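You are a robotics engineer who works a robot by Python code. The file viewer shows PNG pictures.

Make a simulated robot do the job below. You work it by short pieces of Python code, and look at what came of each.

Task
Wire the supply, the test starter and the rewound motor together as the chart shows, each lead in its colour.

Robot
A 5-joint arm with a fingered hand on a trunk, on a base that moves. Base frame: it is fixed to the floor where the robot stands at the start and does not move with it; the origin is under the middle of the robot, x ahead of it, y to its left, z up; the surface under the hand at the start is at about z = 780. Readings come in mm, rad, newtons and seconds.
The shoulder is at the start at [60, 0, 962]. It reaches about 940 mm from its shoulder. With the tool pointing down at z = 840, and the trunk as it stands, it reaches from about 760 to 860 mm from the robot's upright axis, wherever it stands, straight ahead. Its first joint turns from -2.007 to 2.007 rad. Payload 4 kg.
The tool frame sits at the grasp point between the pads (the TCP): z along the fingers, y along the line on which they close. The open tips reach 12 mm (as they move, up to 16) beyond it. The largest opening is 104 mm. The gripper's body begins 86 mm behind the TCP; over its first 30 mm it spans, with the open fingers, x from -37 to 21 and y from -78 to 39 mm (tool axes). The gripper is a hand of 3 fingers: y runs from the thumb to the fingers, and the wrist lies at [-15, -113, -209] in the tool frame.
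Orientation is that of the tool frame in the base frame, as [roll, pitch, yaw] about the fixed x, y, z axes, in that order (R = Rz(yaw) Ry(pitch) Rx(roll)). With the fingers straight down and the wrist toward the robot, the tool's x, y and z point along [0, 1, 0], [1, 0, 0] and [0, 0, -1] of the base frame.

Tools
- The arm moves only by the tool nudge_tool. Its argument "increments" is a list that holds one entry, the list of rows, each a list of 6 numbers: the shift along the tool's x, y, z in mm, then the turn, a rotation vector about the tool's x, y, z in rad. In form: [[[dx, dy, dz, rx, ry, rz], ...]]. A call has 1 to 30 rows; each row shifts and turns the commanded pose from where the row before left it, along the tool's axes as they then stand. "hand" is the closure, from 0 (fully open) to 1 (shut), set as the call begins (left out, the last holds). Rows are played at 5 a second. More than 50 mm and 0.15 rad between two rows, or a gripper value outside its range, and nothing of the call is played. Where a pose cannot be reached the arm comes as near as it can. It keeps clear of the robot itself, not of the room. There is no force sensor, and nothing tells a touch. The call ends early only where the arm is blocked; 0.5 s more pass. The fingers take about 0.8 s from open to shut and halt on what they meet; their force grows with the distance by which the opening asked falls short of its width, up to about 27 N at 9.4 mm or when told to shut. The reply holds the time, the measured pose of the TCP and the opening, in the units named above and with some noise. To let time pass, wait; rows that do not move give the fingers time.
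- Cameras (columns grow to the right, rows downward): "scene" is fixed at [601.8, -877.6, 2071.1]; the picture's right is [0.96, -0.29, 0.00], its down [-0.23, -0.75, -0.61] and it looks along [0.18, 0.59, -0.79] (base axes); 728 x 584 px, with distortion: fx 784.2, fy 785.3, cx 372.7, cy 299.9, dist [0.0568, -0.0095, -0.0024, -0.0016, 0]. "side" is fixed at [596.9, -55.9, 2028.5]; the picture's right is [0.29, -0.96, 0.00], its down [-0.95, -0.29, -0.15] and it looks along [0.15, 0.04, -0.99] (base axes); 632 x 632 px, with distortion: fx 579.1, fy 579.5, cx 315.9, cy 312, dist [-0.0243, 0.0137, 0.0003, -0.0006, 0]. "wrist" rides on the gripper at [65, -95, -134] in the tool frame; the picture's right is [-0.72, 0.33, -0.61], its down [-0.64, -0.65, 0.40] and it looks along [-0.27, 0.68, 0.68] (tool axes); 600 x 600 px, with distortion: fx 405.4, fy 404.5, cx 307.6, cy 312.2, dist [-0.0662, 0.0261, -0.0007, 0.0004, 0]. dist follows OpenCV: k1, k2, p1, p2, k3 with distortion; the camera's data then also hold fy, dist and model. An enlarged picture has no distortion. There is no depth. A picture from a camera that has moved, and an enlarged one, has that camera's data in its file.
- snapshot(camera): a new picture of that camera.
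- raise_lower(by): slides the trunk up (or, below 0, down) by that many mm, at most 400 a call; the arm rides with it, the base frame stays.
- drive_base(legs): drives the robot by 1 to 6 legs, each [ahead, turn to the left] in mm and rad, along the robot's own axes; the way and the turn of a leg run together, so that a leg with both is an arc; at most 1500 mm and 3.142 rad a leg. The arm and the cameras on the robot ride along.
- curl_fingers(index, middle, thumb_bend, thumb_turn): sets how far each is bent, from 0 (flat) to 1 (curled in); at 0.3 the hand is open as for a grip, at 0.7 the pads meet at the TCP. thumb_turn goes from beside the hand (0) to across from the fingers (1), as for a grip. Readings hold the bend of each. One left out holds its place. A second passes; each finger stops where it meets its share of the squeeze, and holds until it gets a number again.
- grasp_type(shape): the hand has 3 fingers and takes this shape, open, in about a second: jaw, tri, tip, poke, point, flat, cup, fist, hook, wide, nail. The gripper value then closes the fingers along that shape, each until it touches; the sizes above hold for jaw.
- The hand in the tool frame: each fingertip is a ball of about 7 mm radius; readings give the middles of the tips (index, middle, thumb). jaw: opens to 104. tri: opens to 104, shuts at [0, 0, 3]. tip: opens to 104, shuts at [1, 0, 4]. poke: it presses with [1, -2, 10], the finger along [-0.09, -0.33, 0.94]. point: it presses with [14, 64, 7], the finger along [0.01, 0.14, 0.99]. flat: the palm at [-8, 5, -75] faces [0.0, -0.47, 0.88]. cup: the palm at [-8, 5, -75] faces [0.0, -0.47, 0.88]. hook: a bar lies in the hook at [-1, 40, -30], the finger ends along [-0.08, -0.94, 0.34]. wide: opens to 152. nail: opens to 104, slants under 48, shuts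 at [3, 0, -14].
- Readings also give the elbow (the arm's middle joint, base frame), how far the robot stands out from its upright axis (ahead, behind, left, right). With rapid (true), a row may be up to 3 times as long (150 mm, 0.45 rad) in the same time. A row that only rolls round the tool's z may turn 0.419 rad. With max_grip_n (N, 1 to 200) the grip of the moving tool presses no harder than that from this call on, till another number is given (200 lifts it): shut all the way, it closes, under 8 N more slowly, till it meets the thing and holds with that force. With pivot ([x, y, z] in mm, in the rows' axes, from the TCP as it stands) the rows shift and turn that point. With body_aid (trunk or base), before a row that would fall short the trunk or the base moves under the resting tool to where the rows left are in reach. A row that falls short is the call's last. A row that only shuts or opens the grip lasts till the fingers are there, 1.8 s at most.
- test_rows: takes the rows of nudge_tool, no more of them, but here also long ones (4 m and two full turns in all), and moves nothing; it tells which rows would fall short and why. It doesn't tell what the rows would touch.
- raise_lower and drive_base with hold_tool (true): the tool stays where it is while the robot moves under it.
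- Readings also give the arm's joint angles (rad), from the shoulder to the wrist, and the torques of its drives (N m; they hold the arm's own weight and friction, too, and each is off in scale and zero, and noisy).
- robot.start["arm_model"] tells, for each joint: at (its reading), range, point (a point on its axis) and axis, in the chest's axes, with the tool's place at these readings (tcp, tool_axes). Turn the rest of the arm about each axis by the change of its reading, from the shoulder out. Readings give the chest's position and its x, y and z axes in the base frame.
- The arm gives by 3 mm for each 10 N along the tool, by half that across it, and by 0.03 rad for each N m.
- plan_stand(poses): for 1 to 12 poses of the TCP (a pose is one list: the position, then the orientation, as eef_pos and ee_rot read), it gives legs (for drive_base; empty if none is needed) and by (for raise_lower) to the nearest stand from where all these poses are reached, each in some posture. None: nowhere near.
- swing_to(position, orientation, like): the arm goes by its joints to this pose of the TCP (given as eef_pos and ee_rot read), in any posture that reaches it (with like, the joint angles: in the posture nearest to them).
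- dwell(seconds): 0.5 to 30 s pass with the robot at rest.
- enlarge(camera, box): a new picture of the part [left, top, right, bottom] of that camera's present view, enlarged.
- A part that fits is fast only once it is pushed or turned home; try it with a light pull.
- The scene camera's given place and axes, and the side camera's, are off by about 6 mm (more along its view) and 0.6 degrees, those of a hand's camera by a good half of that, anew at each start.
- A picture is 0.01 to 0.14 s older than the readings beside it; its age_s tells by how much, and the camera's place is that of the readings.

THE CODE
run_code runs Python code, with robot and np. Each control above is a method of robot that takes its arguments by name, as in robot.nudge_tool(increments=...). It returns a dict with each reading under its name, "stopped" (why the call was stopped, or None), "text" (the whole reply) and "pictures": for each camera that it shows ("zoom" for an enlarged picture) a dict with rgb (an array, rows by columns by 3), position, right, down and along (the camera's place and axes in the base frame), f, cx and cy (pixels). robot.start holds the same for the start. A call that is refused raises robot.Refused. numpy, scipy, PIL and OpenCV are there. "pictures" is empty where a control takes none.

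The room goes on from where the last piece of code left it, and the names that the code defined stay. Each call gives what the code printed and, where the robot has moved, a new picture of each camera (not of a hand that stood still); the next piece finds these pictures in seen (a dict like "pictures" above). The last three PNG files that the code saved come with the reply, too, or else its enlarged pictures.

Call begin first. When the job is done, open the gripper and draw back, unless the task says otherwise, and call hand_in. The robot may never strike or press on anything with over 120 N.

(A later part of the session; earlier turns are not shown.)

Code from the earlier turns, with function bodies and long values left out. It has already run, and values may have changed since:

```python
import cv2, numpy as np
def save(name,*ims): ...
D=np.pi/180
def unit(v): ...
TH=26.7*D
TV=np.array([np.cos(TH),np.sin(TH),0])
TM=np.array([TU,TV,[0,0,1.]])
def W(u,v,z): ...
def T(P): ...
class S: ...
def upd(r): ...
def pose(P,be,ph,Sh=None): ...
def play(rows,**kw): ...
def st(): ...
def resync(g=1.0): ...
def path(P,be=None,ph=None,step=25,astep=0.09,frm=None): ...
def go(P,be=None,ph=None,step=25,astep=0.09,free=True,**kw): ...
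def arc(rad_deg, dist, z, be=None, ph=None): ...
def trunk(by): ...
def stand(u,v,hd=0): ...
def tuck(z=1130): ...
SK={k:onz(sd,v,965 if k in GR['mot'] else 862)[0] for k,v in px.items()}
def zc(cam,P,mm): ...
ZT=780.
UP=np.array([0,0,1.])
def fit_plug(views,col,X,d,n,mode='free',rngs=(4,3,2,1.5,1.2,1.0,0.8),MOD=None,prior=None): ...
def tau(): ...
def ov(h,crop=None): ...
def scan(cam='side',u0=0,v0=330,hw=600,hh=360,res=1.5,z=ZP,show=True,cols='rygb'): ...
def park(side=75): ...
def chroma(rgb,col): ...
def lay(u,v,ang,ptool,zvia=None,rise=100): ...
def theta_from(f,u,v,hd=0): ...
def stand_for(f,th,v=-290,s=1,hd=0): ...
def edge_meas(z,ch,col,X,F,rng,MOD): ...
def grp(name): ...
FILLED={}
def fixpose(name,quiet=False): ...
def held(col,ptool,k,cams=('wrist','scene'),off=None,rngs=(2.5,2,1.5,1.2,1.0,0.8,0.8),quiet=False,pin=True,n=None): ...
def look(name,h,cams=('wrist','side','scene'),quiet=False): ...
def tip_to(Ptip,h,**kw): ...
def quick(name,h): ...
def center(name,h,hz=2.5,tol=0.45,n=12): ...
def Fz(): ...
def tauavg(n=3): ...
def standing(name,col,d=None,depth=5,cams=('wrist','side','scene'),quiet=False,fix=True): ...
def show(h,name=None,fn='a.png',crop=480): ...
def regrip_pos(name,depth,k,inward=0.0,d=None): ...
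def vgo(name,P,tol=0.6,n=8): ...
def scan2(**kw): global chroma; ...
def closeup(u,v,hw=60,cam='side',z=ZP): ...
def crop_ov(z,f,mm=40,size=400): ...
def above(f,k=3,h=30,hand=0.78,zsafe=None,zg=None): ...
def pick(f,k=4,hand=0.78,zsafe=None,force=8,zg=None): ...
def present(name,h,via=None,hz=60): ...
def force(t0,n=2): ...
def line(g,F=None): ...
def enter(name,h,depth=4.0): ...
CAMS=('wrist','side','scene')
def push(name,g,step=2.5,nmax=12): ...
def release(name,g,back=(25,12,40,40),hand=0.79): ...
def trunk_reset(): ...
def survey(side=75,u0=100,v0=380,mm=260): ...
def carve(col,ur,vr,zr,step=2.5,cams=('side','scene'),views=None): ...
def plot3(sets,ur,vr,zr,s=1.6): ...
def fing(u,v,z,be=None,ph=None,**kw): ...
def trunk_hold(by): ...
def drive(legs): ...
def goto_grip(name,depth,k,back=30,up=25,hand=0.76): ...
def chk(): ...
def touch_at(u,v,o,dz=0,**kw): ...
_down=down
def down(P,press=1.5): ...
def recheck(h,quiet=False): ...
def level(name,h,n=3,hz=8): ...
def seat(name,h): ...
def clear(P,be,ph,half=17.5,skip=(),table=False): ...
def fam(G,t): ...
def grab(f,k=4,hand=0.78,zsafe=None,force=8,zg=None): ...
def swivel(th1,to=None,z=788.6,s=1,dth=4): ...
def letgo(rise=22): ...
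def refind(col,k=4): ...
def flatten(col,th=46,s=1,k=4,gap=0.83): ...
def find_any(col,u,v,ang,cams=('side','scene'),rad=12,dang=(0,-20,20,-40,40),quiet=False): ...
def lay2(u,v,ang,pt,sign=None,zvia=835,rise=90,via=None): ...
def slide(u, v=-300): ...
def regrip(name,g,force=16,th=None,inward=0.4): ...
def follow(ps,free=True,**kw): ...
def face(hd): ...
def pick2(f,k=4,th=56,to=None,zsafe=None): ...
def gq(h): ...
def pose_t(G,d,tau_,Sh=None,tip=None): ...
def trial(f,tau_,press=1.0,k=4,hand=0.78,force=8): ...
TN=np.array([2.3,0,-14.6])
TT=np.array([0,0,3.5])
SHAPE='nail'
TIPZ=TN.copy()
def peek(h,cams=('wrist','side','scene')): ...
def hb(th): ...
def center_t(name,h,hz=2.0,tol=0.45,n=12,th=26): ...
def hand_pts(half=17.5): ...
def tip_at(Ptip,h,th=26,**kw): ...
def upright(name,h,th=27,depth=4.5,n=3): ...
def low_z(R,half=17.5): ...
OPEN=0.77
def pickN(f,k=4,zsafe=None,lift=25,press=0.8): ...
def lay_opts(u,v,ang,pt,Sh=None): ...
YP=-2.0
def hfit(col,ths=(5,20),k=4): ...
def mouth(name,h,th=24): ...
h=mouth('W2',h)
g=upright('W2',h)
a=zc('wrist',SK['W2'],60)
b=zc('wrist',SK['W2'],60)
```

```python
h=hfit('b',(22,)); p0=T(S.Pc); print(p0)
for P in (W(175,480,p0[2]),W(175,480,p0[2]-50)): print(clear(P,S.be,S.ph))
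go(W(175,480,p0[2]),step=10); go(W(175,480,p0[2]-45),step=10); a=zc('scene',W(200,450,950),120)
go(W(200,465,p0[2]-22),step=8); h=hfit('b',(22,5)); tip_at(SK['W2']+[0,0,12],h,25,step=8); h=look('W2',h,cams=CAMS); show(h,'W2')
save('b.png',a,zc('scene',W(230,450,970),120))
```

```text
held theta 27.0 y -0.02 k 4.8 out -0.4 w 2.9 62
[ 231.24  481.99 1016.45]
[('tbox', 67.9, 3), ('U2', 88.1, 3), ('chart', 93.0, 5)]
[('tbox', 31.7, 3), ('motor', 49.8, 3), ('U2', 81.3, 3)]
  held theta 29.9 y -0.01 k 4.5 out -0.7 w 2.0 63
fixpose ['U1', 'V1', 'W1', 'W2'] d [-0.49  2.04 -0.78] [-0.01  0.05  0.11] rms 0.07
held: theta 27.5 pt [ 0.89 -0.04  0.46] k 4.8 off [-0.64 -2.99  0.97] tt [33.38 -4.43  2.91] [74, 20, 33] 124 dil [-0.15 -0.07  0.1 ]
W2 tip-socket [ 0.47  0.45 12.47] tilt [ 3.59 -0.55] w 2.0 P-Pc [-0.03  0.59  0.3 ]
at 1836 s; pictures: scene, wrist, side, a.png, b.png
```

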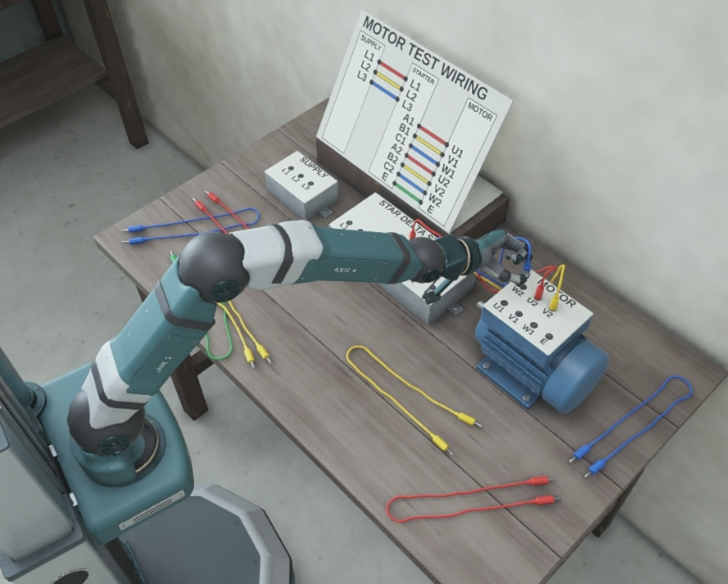

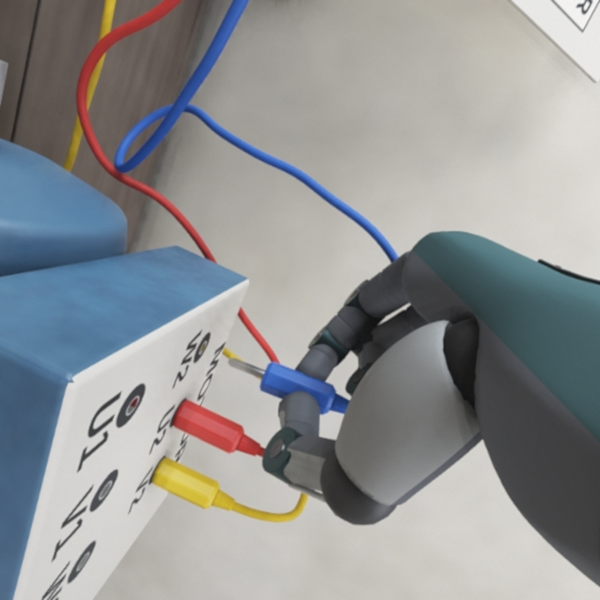

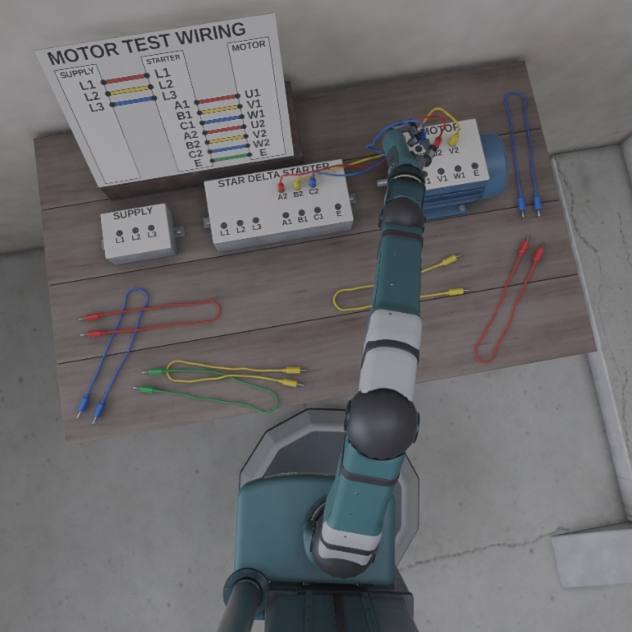

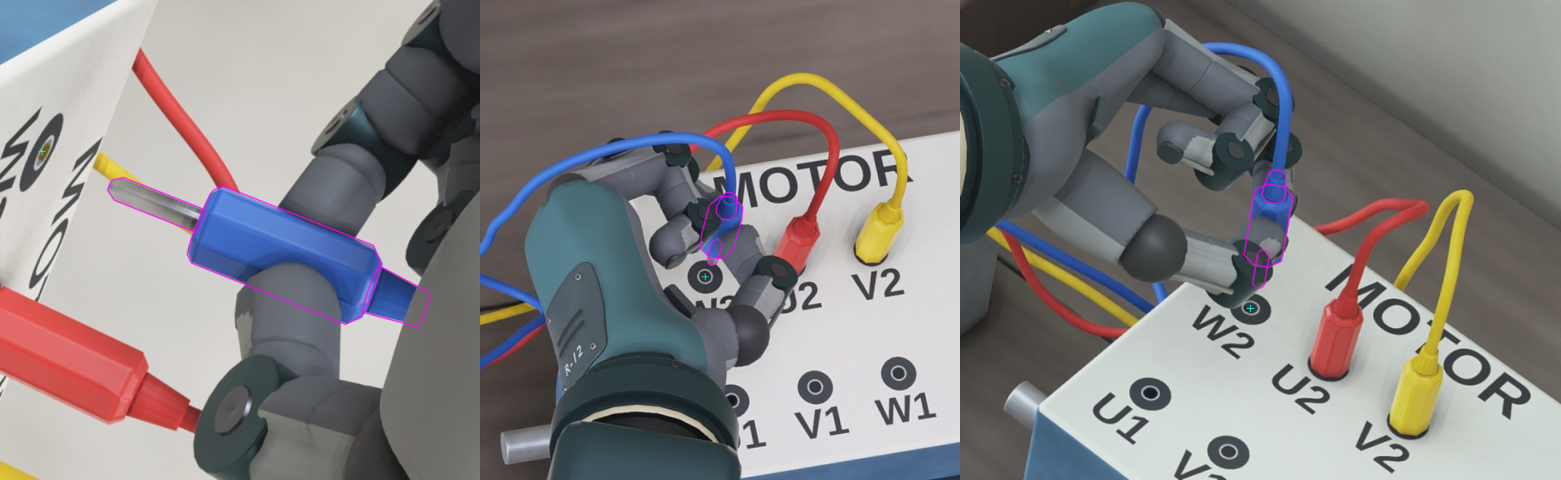

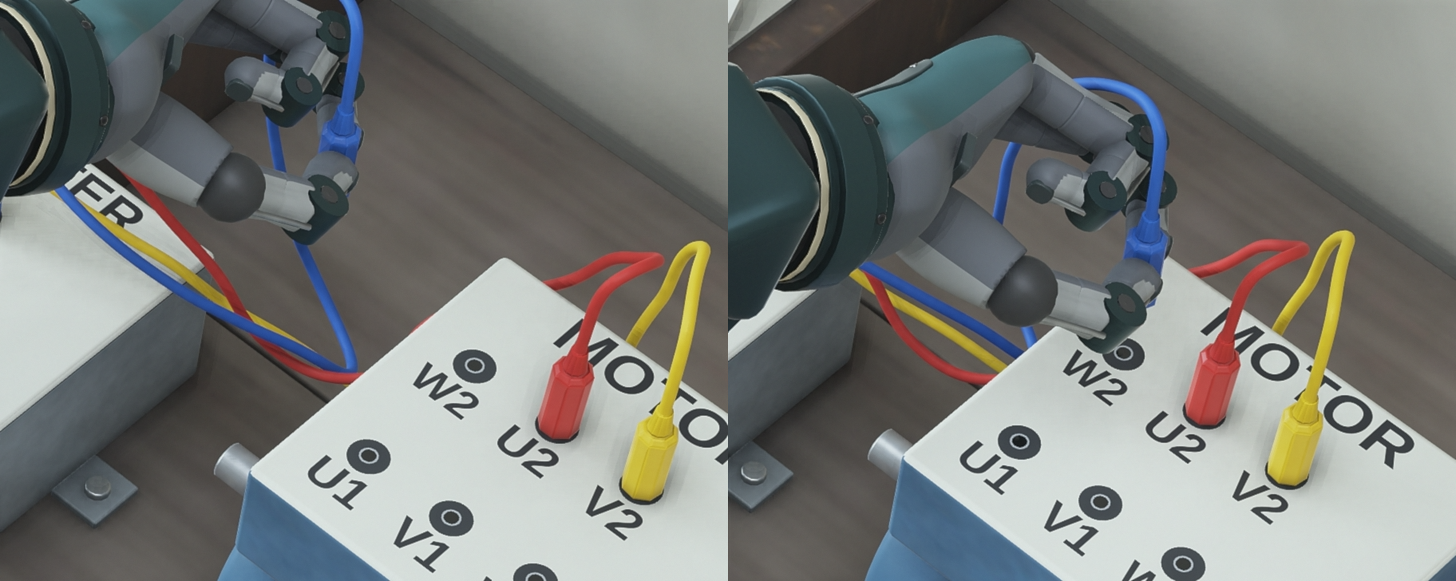

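```python
def chk():
    ft=np.array(S.r['fingertips']); dist=np.linalg.norm(ft[0]-ft[2])
    if S.w<0.6 and dist<18: raise Exception('plug lost, width %.1f tips %.1f'%(S.w,dist))
def finish(name,g):
    play([[0]*6]*3,hand=1.0,max_grip_n=16); g=standing(name,g['col'],depth=g['depth'],quiet=True,cams=CAMS); line(g)
    return push(name,g)
def push(name,g,step=2.5,nmax=12):
    t0=tauavg(2); seated=0; off0=g['off'].copy()
    for i in range(nmax):
        trunk(-step); F=force(t0); g2=standing(name,g['col'],d=g['d'],depth=min(g['depth']+step*0.55,15.8),quiet=True,cams=CAMS)
        if 'depth' not in g2: return g,False
        g=g2; line(g,F)
        if g['depth']>15.2:
            seated+=1
            if seated>=2 or F[2]>9: return g,True
        do=g['off']-off0
        if np.hypot(*g['tilt'])>7 or np.hypot(do[0],do[2])>3.2 or g['k']<-3.5 or F[2]>20: return g,False
    return g,False
h=mouth('W2',h,25); g=upright('W2',h,n=1); g,ok=finish('W2',g); print(ok); show(g,'W2')
```

```text
W2 tip-socket [0.38 0.73 4.71] tilt [ 3.5  -0.65] w 2.0 P-Pc [ 0.39  0.82 -0.24]
  e [0.37 0.84 3.05]
  e [-0.31  0.41  1.68]
  e [-0.46 -0.02  1.1 ]
W2 tip-socket [-0.36 -0.08 -1.95] tilt [ 3.72 -0.72] w 2.0 P-Pc [-0.34  1.01 -0.92]
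F [-0.14 -0.22 -0.04]
  depth 4.0 tilt [-0.3 -0.8] k 4.4 off [-0.5 -3.   0.9] [66, 21, 29] 111 w 2.3 F [-0.3  0.4  1.7] give -0.2
  depth 4.1 tilt [ 0.  -0.6] k 4.3 off [-0.3 -3.   0.6] [66, 19, 28] 107 w 2.4 F None give -0.3
  depth 6.8 tilt [-0.3 -1.2] k 4.5 off [-0.2 -3.   0.2] [64, 17, 27] 102 w 1.1 F [0.2 1.9 1.2] give -0.5
  depth 9.1 tilt [ 0.6 -0.8] k 4.6 off [-0.1 -3.2  0. ] [66, 16, 27] 102 w 1.1 F [0.9 1.5 0.4] give -0.2
  depth 9.4 tilt [ 0.5 -1.9] k 4.2 off [-0.2 -3.1  0.1] [65, 18, 27] 104 w 1.1 F [1.1 1.8 3.4] give 1.5
  depth 10.4 tilt [ 0.8 -2. ] k 3.9 off [-0.2 -3.1  0.1] [65, 18, 30] 107 w 1.1 F [1.3 1.1 5.4] give 2.7
  depth 11.3 tilt [ 1.  -1.9] k 3.5 off [-0.2 -3.   0.1] [63, 18, 30] 97 w 1.1 F [1.9 1.1 7.7] give 4.0
  depth 13.8 tilt [ 0.7 -1.6] k 3.2 off [-0.3 -2.8  0.3] [60, 19, 28] 101 w 1.2 F [0.7 1.3 7. ] give 3.8
  depth 15.7 tilt [ 1.  -1.8] k 3.2 off [-0.4 -2.8  0.5] [56, 19, 29] 101 w 1.2 F [2.6 0.3 8.5] give 4.3
  depth 15.8 tilt [ 0.9 -1.5] k 3.0 off [-0.4 -2.7  0.6] [56, 19, 29] 99 w 1.2 F [ 1.6  2.2 11.2] give 6.5
True
at 1867 s; pictures: scene, wrist, side, a.png
```

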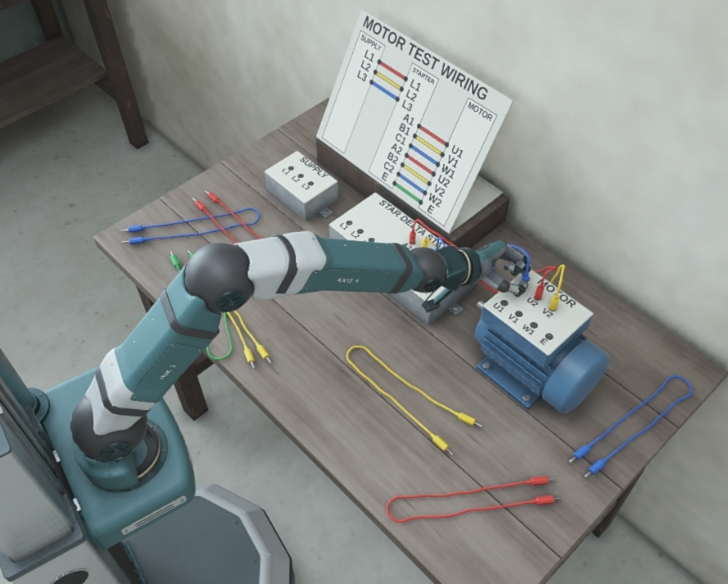

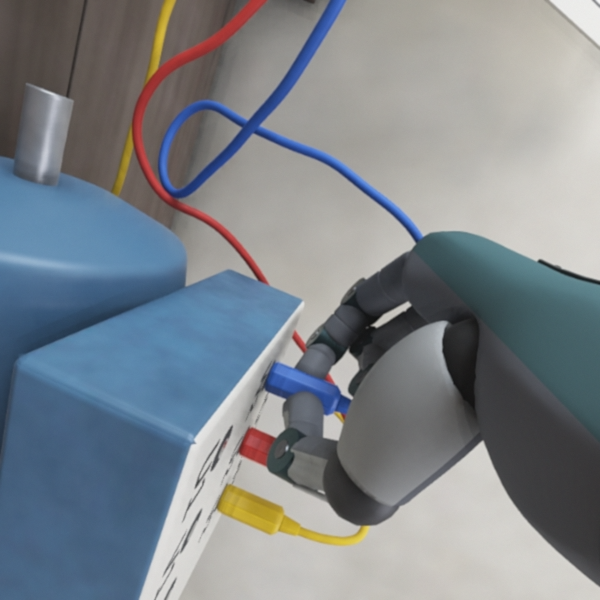

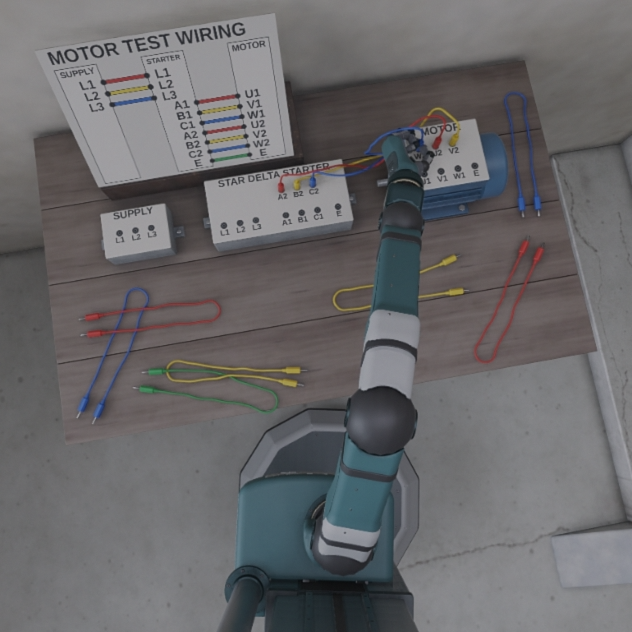

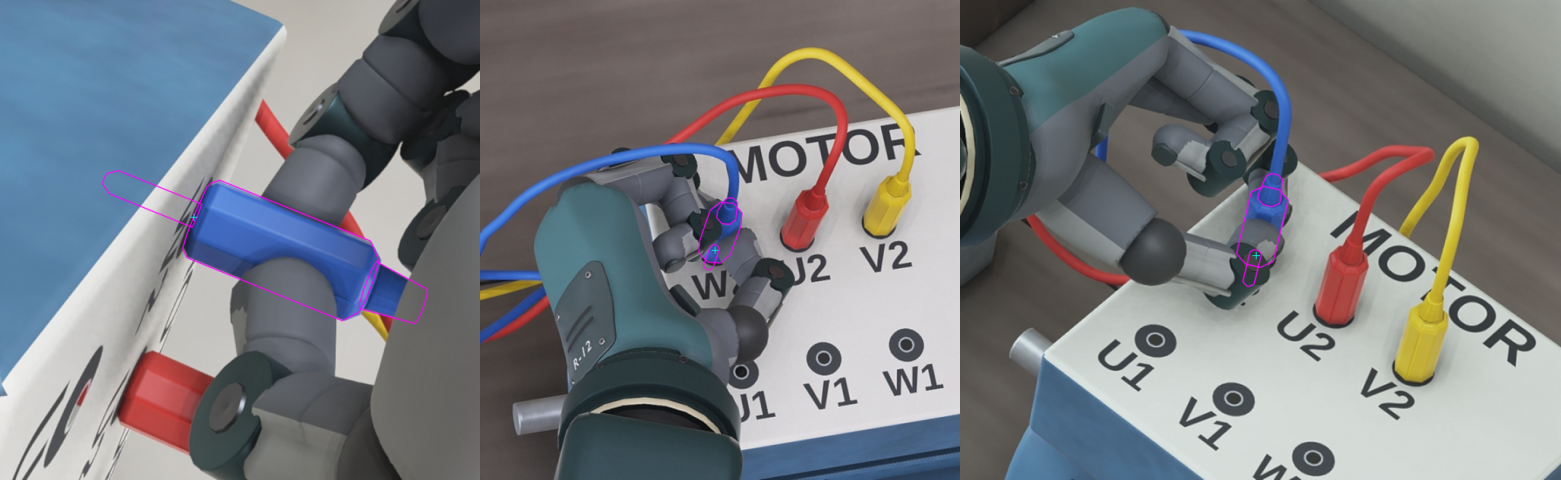

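```python
def release(name,g,moves=((25,0,6),(15,55,6),(0,20,45)),hand=None):
    hand=OPEN if hand is None else hand
    give=S.P[2]-S.Pc[2]; trunk(max(give,0)+1.5); t=standing(name,g['col'],depth=15.7,quiet=True,cams=CAMS); print('pull test: depth %.1f'%t['depth'],'give %.1f'%(S.P[2]-S.Pc[2]))
    trunk(-2.5); play([[0]*6]*4,hand=hand); FILLED[name]=g['col']
    hd_=unit(S.R[:,2]*[1,1,0]); resync(0.5); t0=tau().copy()
    for b,fr,up in moves:
        P=S.Pc-hd_*b-TV*fr+[0,0,up]; c=min((clear(p,b_,f_,18.5,skip=(name,))[0] for p,b_,f_ in path(P,None,None,8)),key=lambda x:x[1])
        if c[1]<1: raise Exception('retreat too close %s'%(c,))
        go(P,step=8)
    t=standing(name,g['col'],depth=15.7,quiet=True,cams=CAMS); print(name,'final depth %.1f'%t['depth'],t['tilt'],t['n']); return t
t=release('W2',g); trunk_reset(); go(W(150,250,1080)); arc(-60,480,1130,135*D,0)
fd,im=scan2(); print(fd); save('b.png',im); save('c.png',zc('scene',W(150,420,900),220))
```

```text
pull test: depth 15.8 give -0.4
W2 final depth 15.7 [ 0.89 -0.13] [82, 54, 62]
[('r', 337.6, 526.6, -143.0), ('r', -31.0, 480.4, -177.0), ('r', 477.2, 251.1, 37.0), ('r', -478.4, 258.9, -91.0), ('r', 506.1, 230.0, 37.0), ('r', -478.0, 221.6, -86.0), ('y', 377.1, 526.6, -142.0), ('y', 5.6, 480.5, -169.0), ('y', 307.2, 251.7, 74.0), ('y', 306.9, 180.3, 92.0), ('y', -72.9, 72.3, 99.0), ('y', -83.7, 47.6, 111.0), ('g', -358.4, 118.6, -84.0), ('g', -382.2, 84.0, -73.0), ('b', 296.7, 526.1, -148.0), ('b', 496.1, 353.0, -174.0), ('b', 531.8, 349.3, -173.0), ('b', -520.8, 76.4, -148.0), ('b', -489.5, 58.4, -148.0)]
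at 1883 s; pictures: scene, wrist, side, b.png, c.png
```

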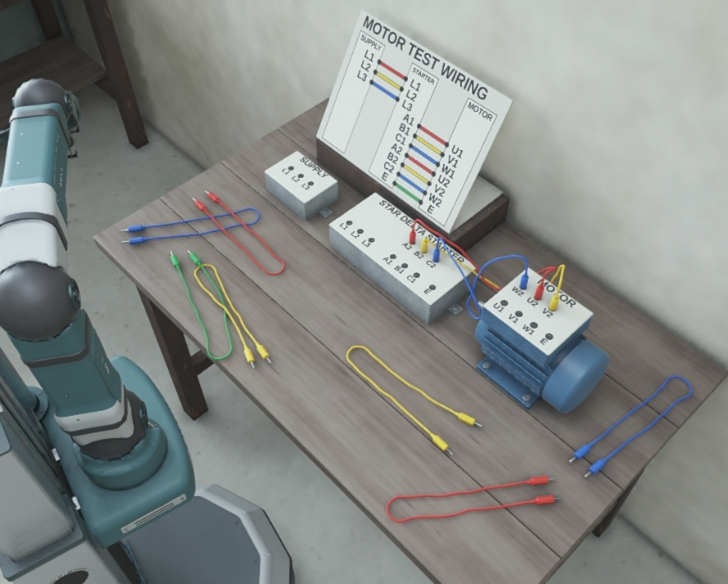

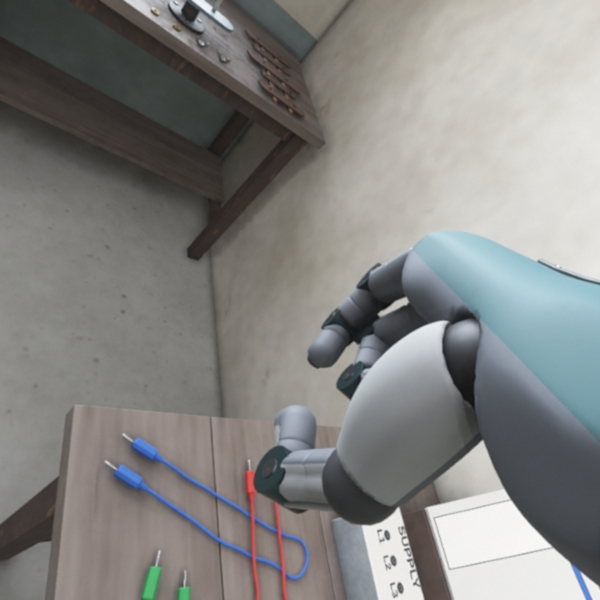

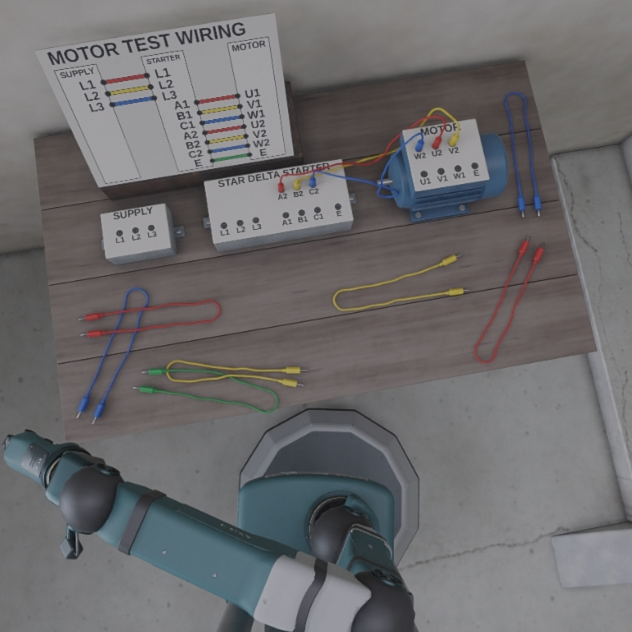

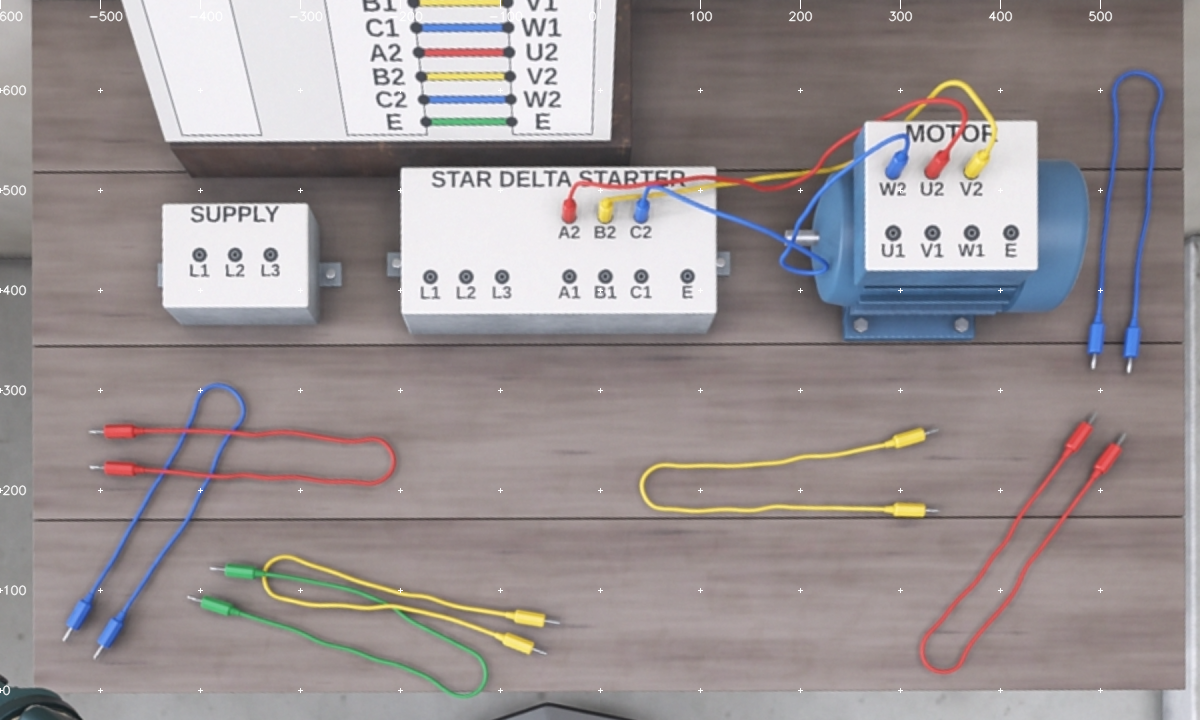

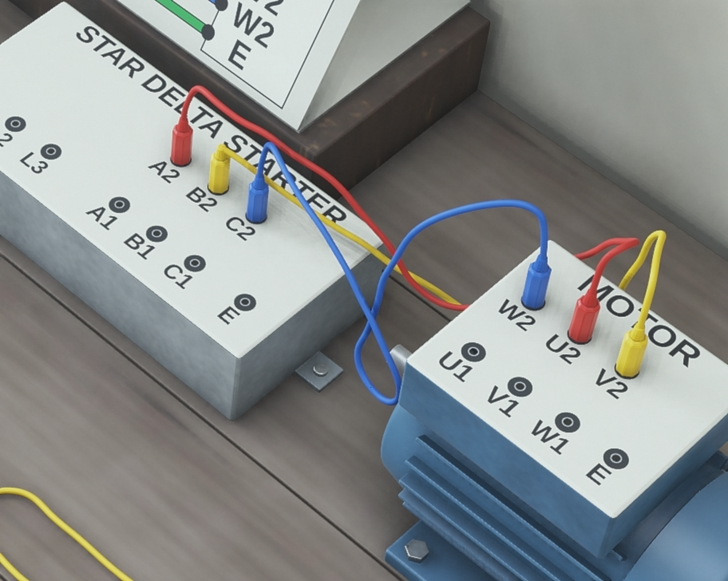

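```python
save('a.png',closeup(-310,105,60),closeup(-210,85,50),zc('scene',W(-270,100,785),90)); save('b.png',closeup(-410,235,70),zc('scene',W(-410,235,785),80))
```

```text
at 1883 s; pictures: a.png, b.png
```

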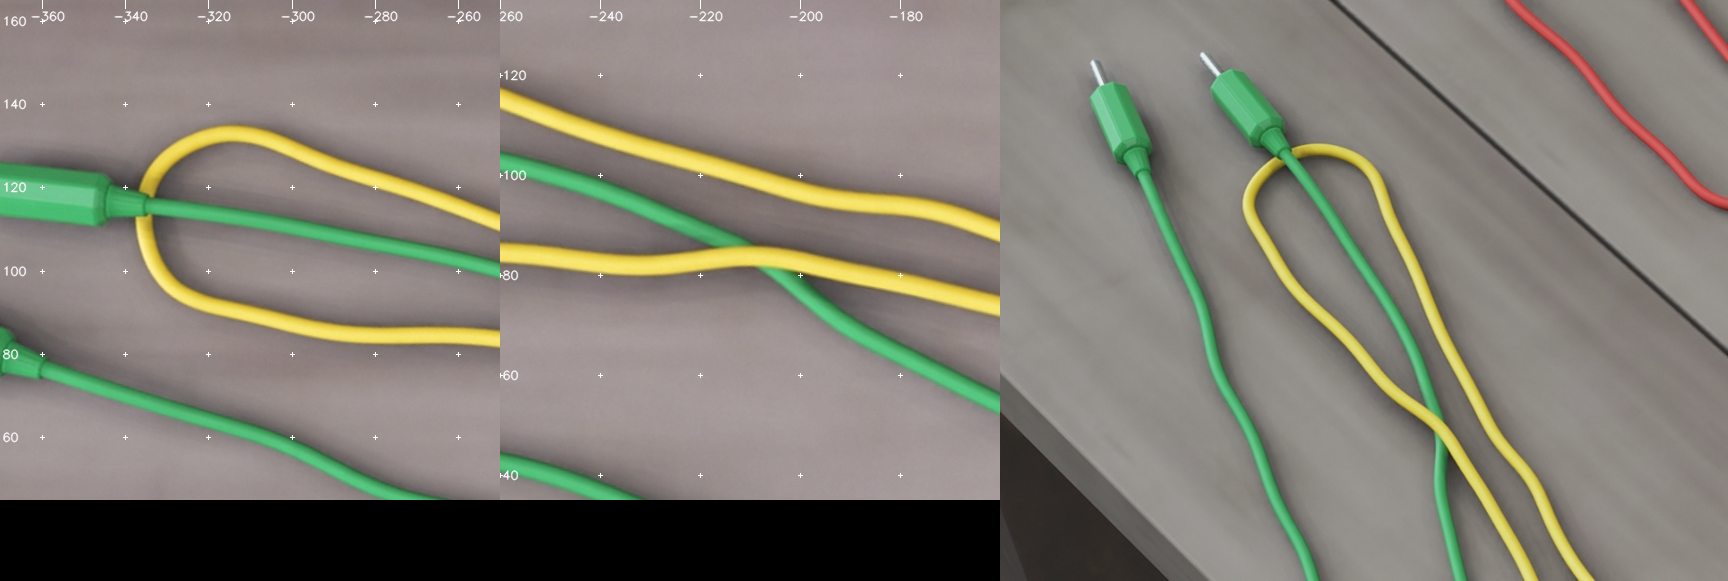

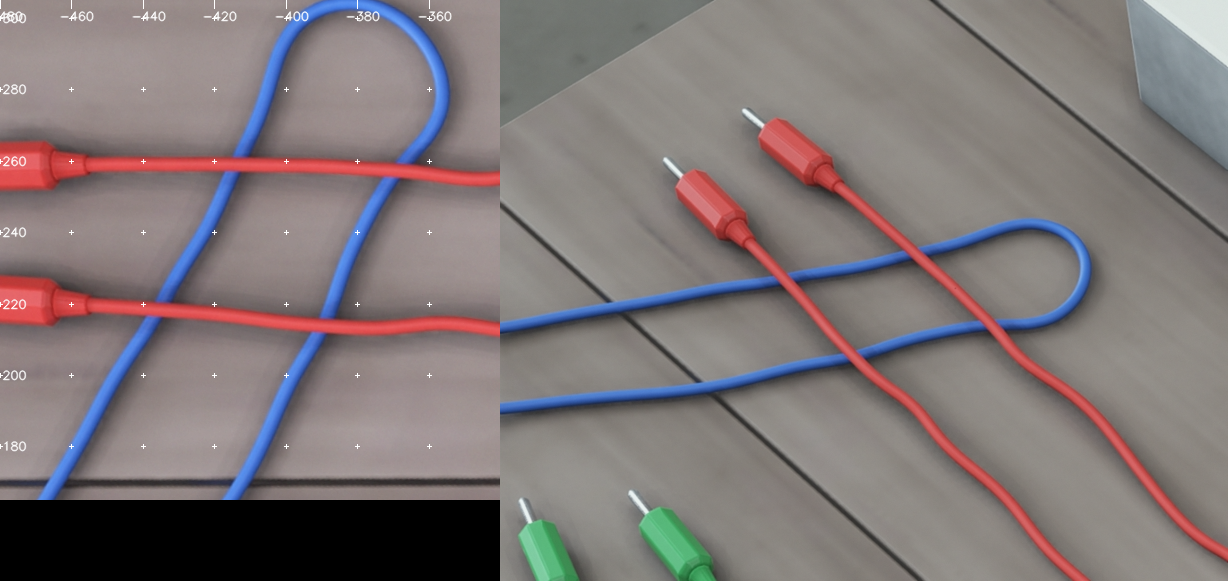

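```python
def set_shape(s):
    global SHAPE,TIPZ,YP
    upd(robot.grasp_type(shape=s)); SHAPE=s; TIPZ=(TN if s=='nail' else TT).copy(); YP=-2.0 if s=='nail' else -1.0
    play([[0]*6]*4,hand=OPEN if s=='nail' else 0.78,max_grip_n=8)
def tip_grab(f,k=2,hand=0.78,dy=0,zsafe=None):
    P,be,ph,pt=above(f,k,20,hand,zsafe); P=P+pose(P,be,ph)[:,1]*dy
    z=zc('wrist',f['C'],40); g=fit_plug([z],f['col'],f['X'],f['d'],UP,'table',rngs=(3,2,1.5,1,0.8))
    if g is not None:
        e=(g['C']-f['C'])@S.R[:,1]-(S.P-S.Pc)@S.R[:,1]; print('wrist check',(g['C']-f['C'])@TM.T,g['n'],'dy %.1f'%e)
        if g['inl']>25 and abs(e)<4: P=P+S.R[:,1]*e*0.6
    _down(P,1.0); a=zc('wrist',S.P,35); play([[0]*6]*4,hand=1.0,max_grip_n=7); print('w',S.w); chk(); return P,pt,a
def shift_to(u,v,lift=12,th=None,s=1):
    R=pose(S.Pc,S.be,S.ph); G=S.Pc+R@TIPZ; dn=R.T@(-UP); t=np.arctan2(dn[0],dn[2]) if th is None else -s*th*D
    go(S.Pc+[0,0,lift],step=5); P,be,ph=fam(W(u,v,789+lift),t); go(P,be,ph,step=10); chk(); go(P-[0,0,lift],step=5)
    play([[0]*6]*3,hand=0.78); go(S.Pc+[0,0,40],step=10)
tuck(); stand(-260,-450,45); set_shape('tip')
f=find_any('y',-84,48,111); print(theta_from(f,*T(S.C)[:2],(TH-S.hd)/D))
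go(W(-80,70,920),142*D,5*D,step=40,astep=0.13)
P,pt,a=tip_grab(f,2,hand=0.8,dy=-1.5); shift_to(-152,36,lift=16)
go(W(-250,120,1000)); arc(-40,480,1130,135*D,0); save('a.png',a,closeup(-230,80,130))
```

```text
TCP(uvz) [ 131.27  -50.13 1131.9 ] radial 46.2 be 135.1 ph 0.1 w 23.9 q [ 0.03 -0.1   1.72  0.73 -0.  ] base [-262.46 -449.73  963.4 ] hd 44.7 t 1892.6
y C [-81.97  46.54 786.5 ] ang 110.6 [84, 26] 105 med 0.07
(np.float64(-1.2811256361812975), np.float64(-1.0), array([-0.45,  0.29,  0.  ,  2.27,  0.  , -0.06,  0.04]))
pick theta -1.4 s -1.0 be 143.0 ph 2.4 q [-0.45  0.29  0.    2.27  0.   -0.06  0.04]
wrist check [-1.4  -0.86  0.  ] [56] dy -0.5
down err [-0.04 -0.59  0.6 ] Fz 3.9
w 6.6
at 1918 s; pictures: scene, wrist, side, a.png
```

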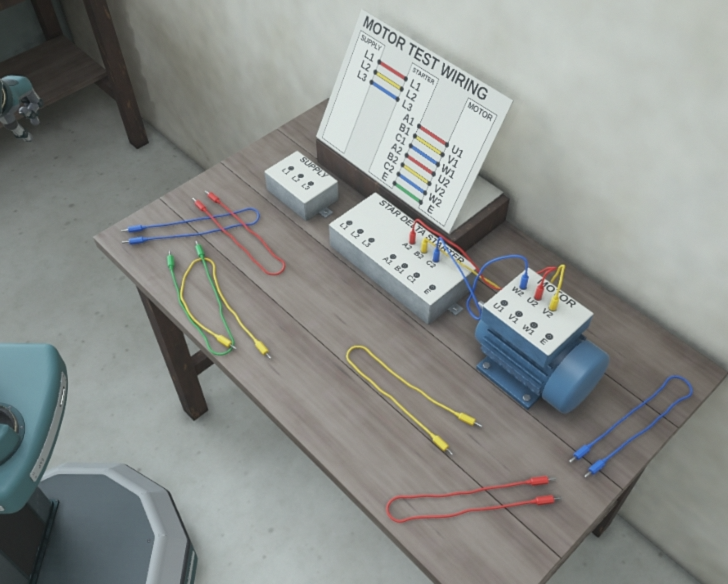

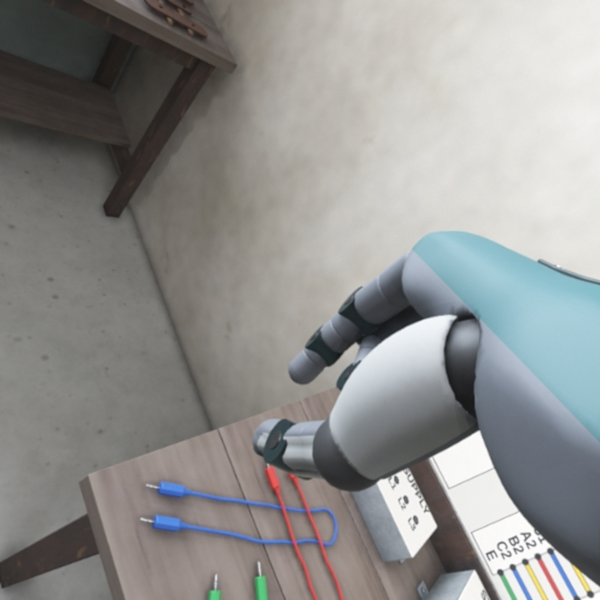

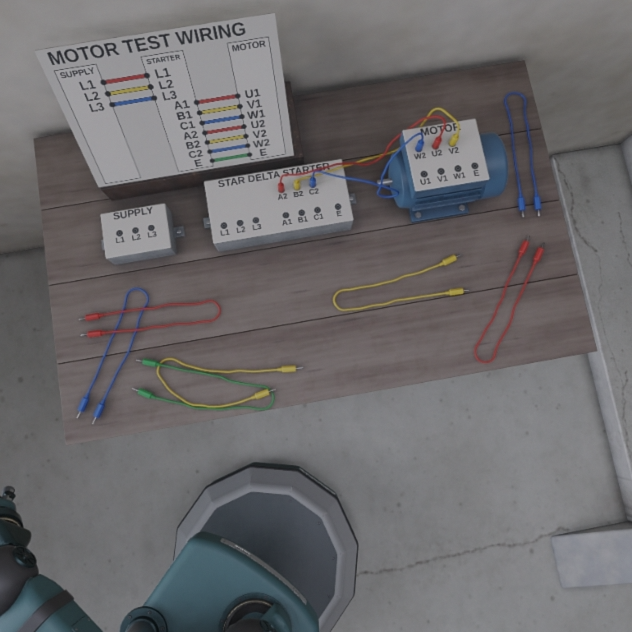

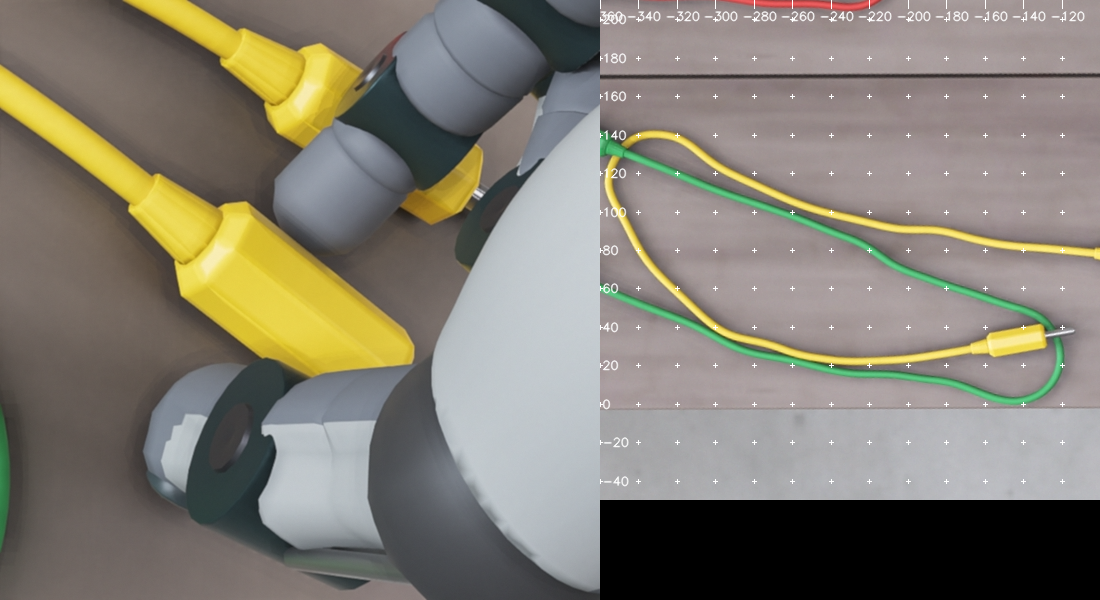

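```python
arc(0,480,1130,135*D,0); face(70); drive([[-170,0]]); st(); set_shape('nail'); arc(45,480,1130,135*D,0)
f=find_any('g',-388,75,-65); fb=find_any('g',-372,140,-71); print(theta_from(f,*T(S.C)[:2],(TH-S.hd)/D)); save('b.png',closeup(-380,105,70))
go(W(-340,80,950),135*D,30*D,step=40,astep=0.13)
h=pickN(f,4); save('a.png',h['pre'],*ov(h))
```

```text
TCP(uvz) [  -2.72    2.15 1129.  ] radial 27.0 be 135.0 ph 0.1 w 24.8 q [-0.75 -0.17  1.8   0.72  0.  ] base [-262.5  -450.71  965.2 ] hd 69.8 t 1922.5
TCP(uvz) [-163.1   -56.99 1130.5 ] radial 27.1 be 135.0 ph 0.0 w 24.8 q [-0.75 -0.17  1.8   0.73  0.  ] base [-424.22 -510.08  964.3 ] hd 69.9 t 1924.2
big err [-0.28  2.53  3.3 ]
g C [-387.96   76.21  786.5 ] ang -58.5 [82, 70] 149 med 0.04
g C [-369.37  139.25  786.5 ] ang -68.8 [84, 62] 141 med 0.07
(np.float64(25.922796905502317), np.float64(1.0), array([-1.2 ,  0.52,  0.  ,  2.08,  0.  , -0.22,  0.68]))
pick theta 25.5 s 1.0 be 136.1 ph 38.4 q [-1.2   0.51  0.    2.08  0.   -0.22  0.67]
wrist check [0.44 0.84 0.  ] [65] dy 0.5
down err [-1.95 -0.25 -0.13] Fz 2.3
w 7.5 [4.4, 7.2, -13.3] [2.0, -16.2, -15.3]
held: theta 26.1 pt [ 0.89 -0.11  0.44] k 4.4 off [-0.71 -5.14  0.11] tt [33.18 -9.18  1.  ] [59] 56 dil [-0.08]
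at 1942 s; pictures: scene, wrist, side, b.png, a.png
```

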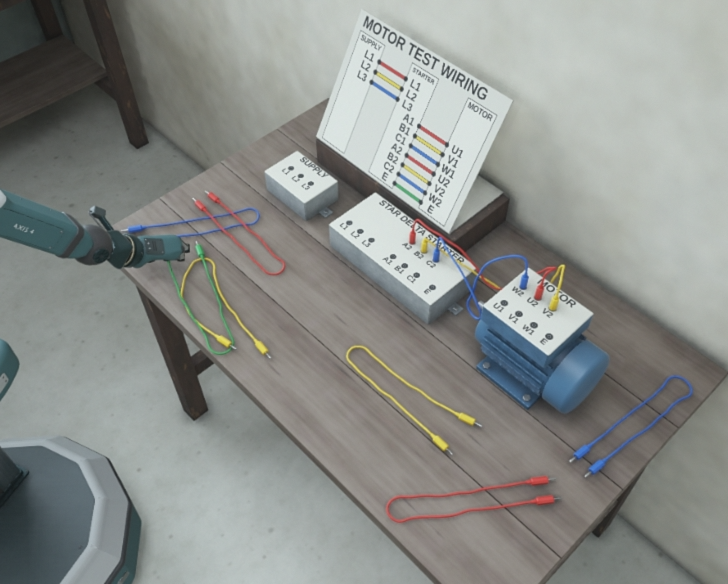

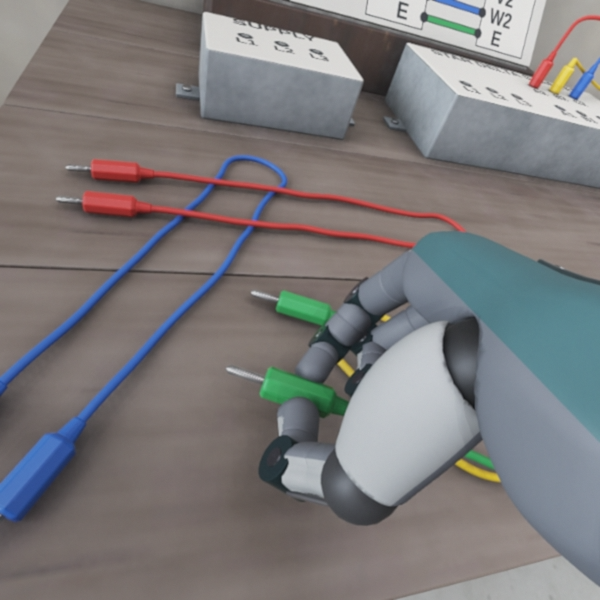

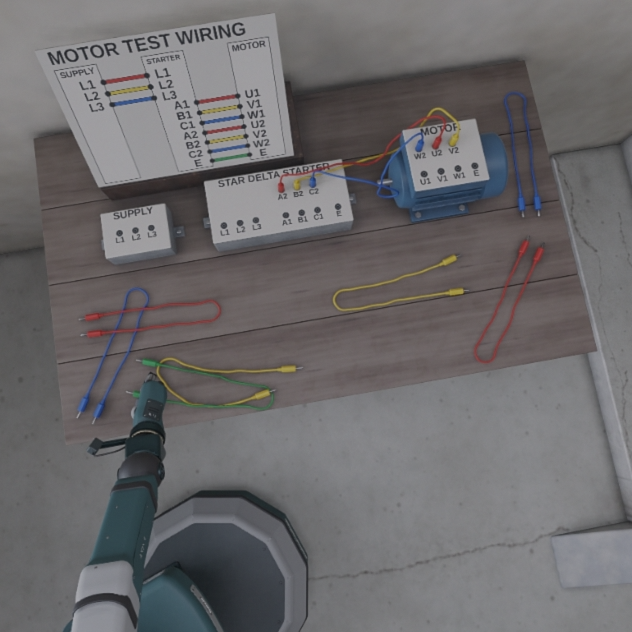

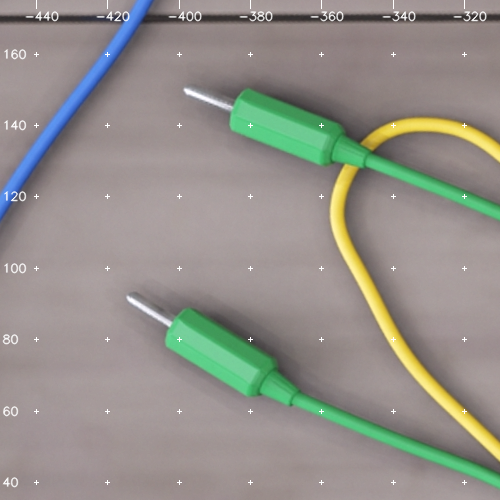

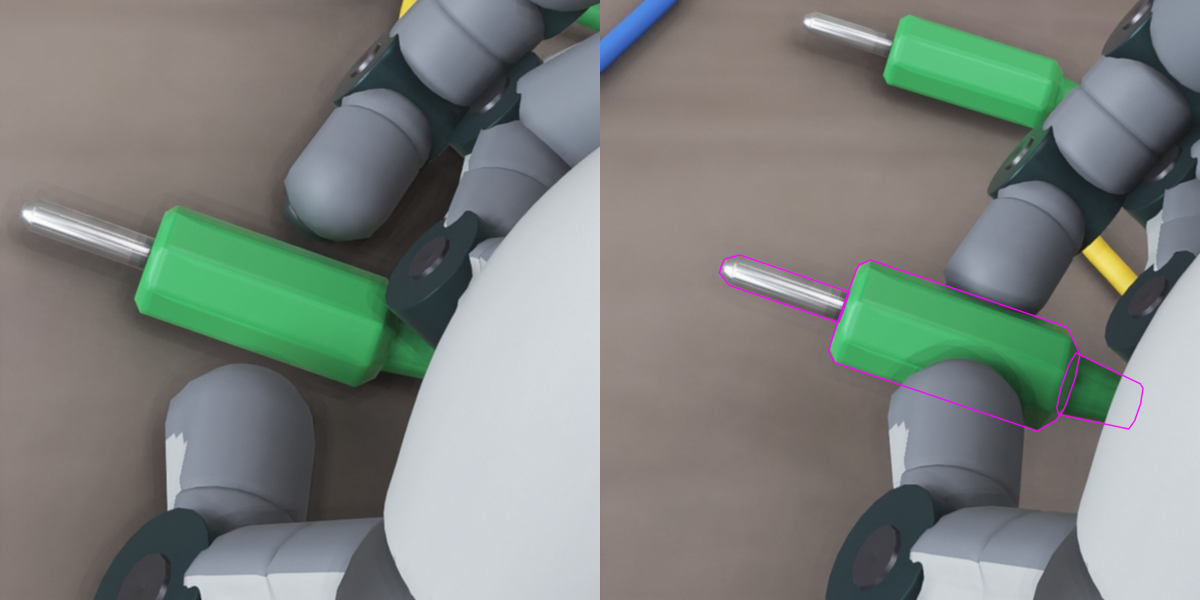

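```python
go(W(-320,55,900),step=15); go(W(-190,40,1060),step=20); chk(); a=zc('scene',W(-220,80,850),200)
go(W(-160,60,1150),step=20); chk(); h=hfit('g')
save('a.png',a,zc('scene',W(-220,80,850),200))
```

```text
held theta 10.4 y -0.03 k 3.6 out 5.8 w 7.6 57
at 1949 s; pictures: scene, wrist, side, a.png
```

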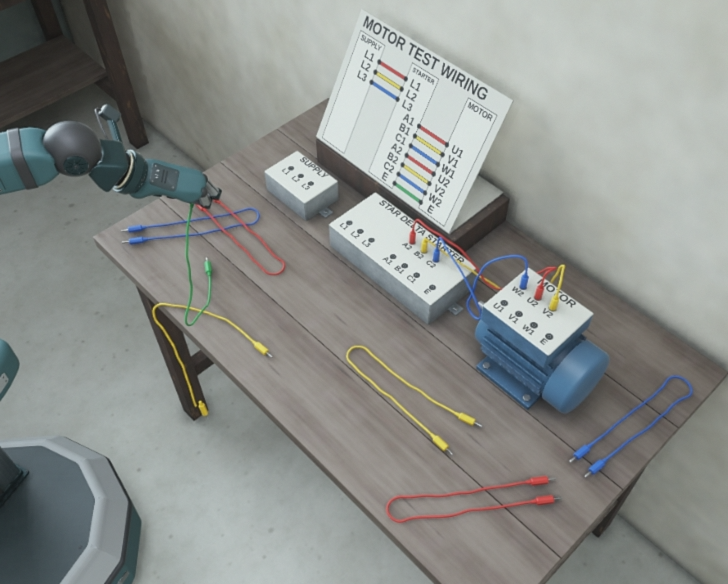

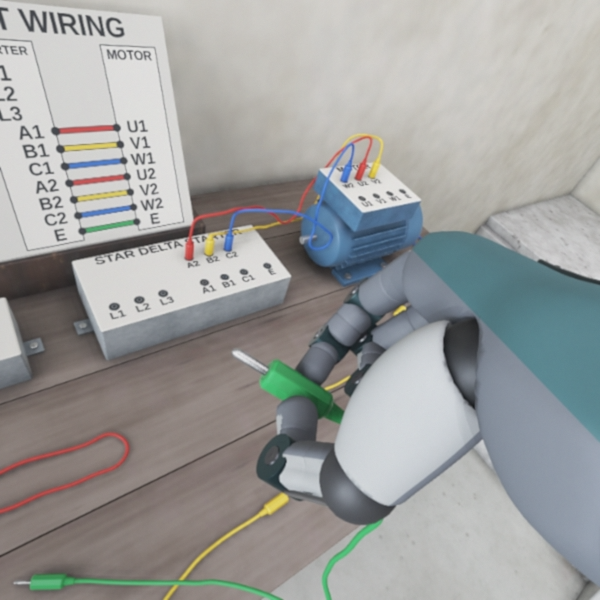

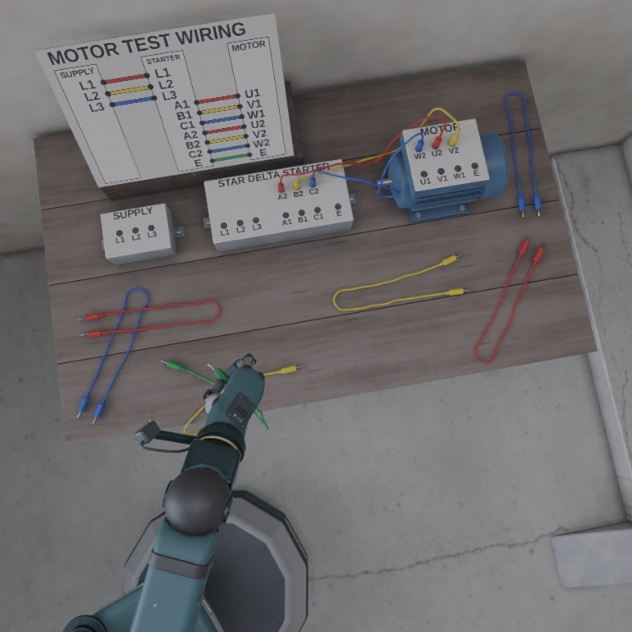

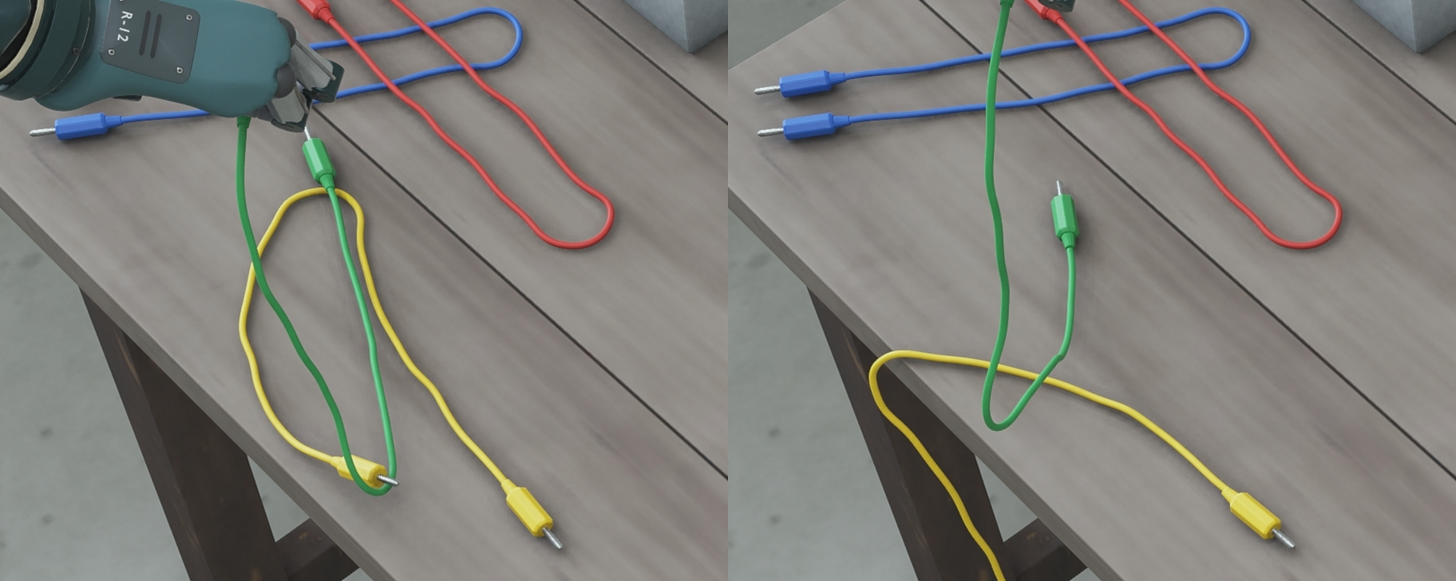

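```python
fy=find_any('y',-85,72,95,cams=('scene',),rad=14)
go(W(-90,215,900),step=45); R=pose(S.Pc,S.be,S.ph); P=S.Pc.copy(); P[2]=ZT-low_z(R,14)+2; go(P+[0,0,15],step=35); go(P,step=8); play([[0]*6]*3,hand=OPEN); go(P+[0,0,50],step=25)
go(W(-70,120,860),140*D,-20*D,step=40,astep=0.14)
c=T(fy['C']); fy2=find_any('y',c[0],c[1],fy['ang'],cams=('scene','wrist'),rad=14); print('crept',(fy2['C']-fy['C'])@TM.T); save('a.png',*ov(fy2,crop=400))
assert fy2['inl']>45
h=pickN(fy2,2,lift=15)
```

```text
y C [-78.79  87.04 786.5 ] ang 85.9 [66] 57 med 0.05
y C [-79.26  84.17 786.5 ] ang 86.7 [7, 86] 91 med 0.04
crept [-0.47 -2.87  0.  ]
pick theta 24.7 s -1.0 be 136.5 ph -37.4 q [-0.76  0.67  0.    1.72  0.   -0.   -0.65]
wrist check [1.27 1.06 0.  ] [62] dy 1.0
down err [0.1  0.6  0.31] Fz 2.4
w 8.1 [3.5, 10.0, -13.6] [2.3, -13.3, -14.9]
held: theta 24.3 pt [-0.91 -0.    0.41] k 2.6 off [ 0.83 -2.15  1.83] tt [-27.5   -2.24   1.05] [54] 53 dil [0.13]
at 1973 s; pictures: scene, wrist, side, a.png
```

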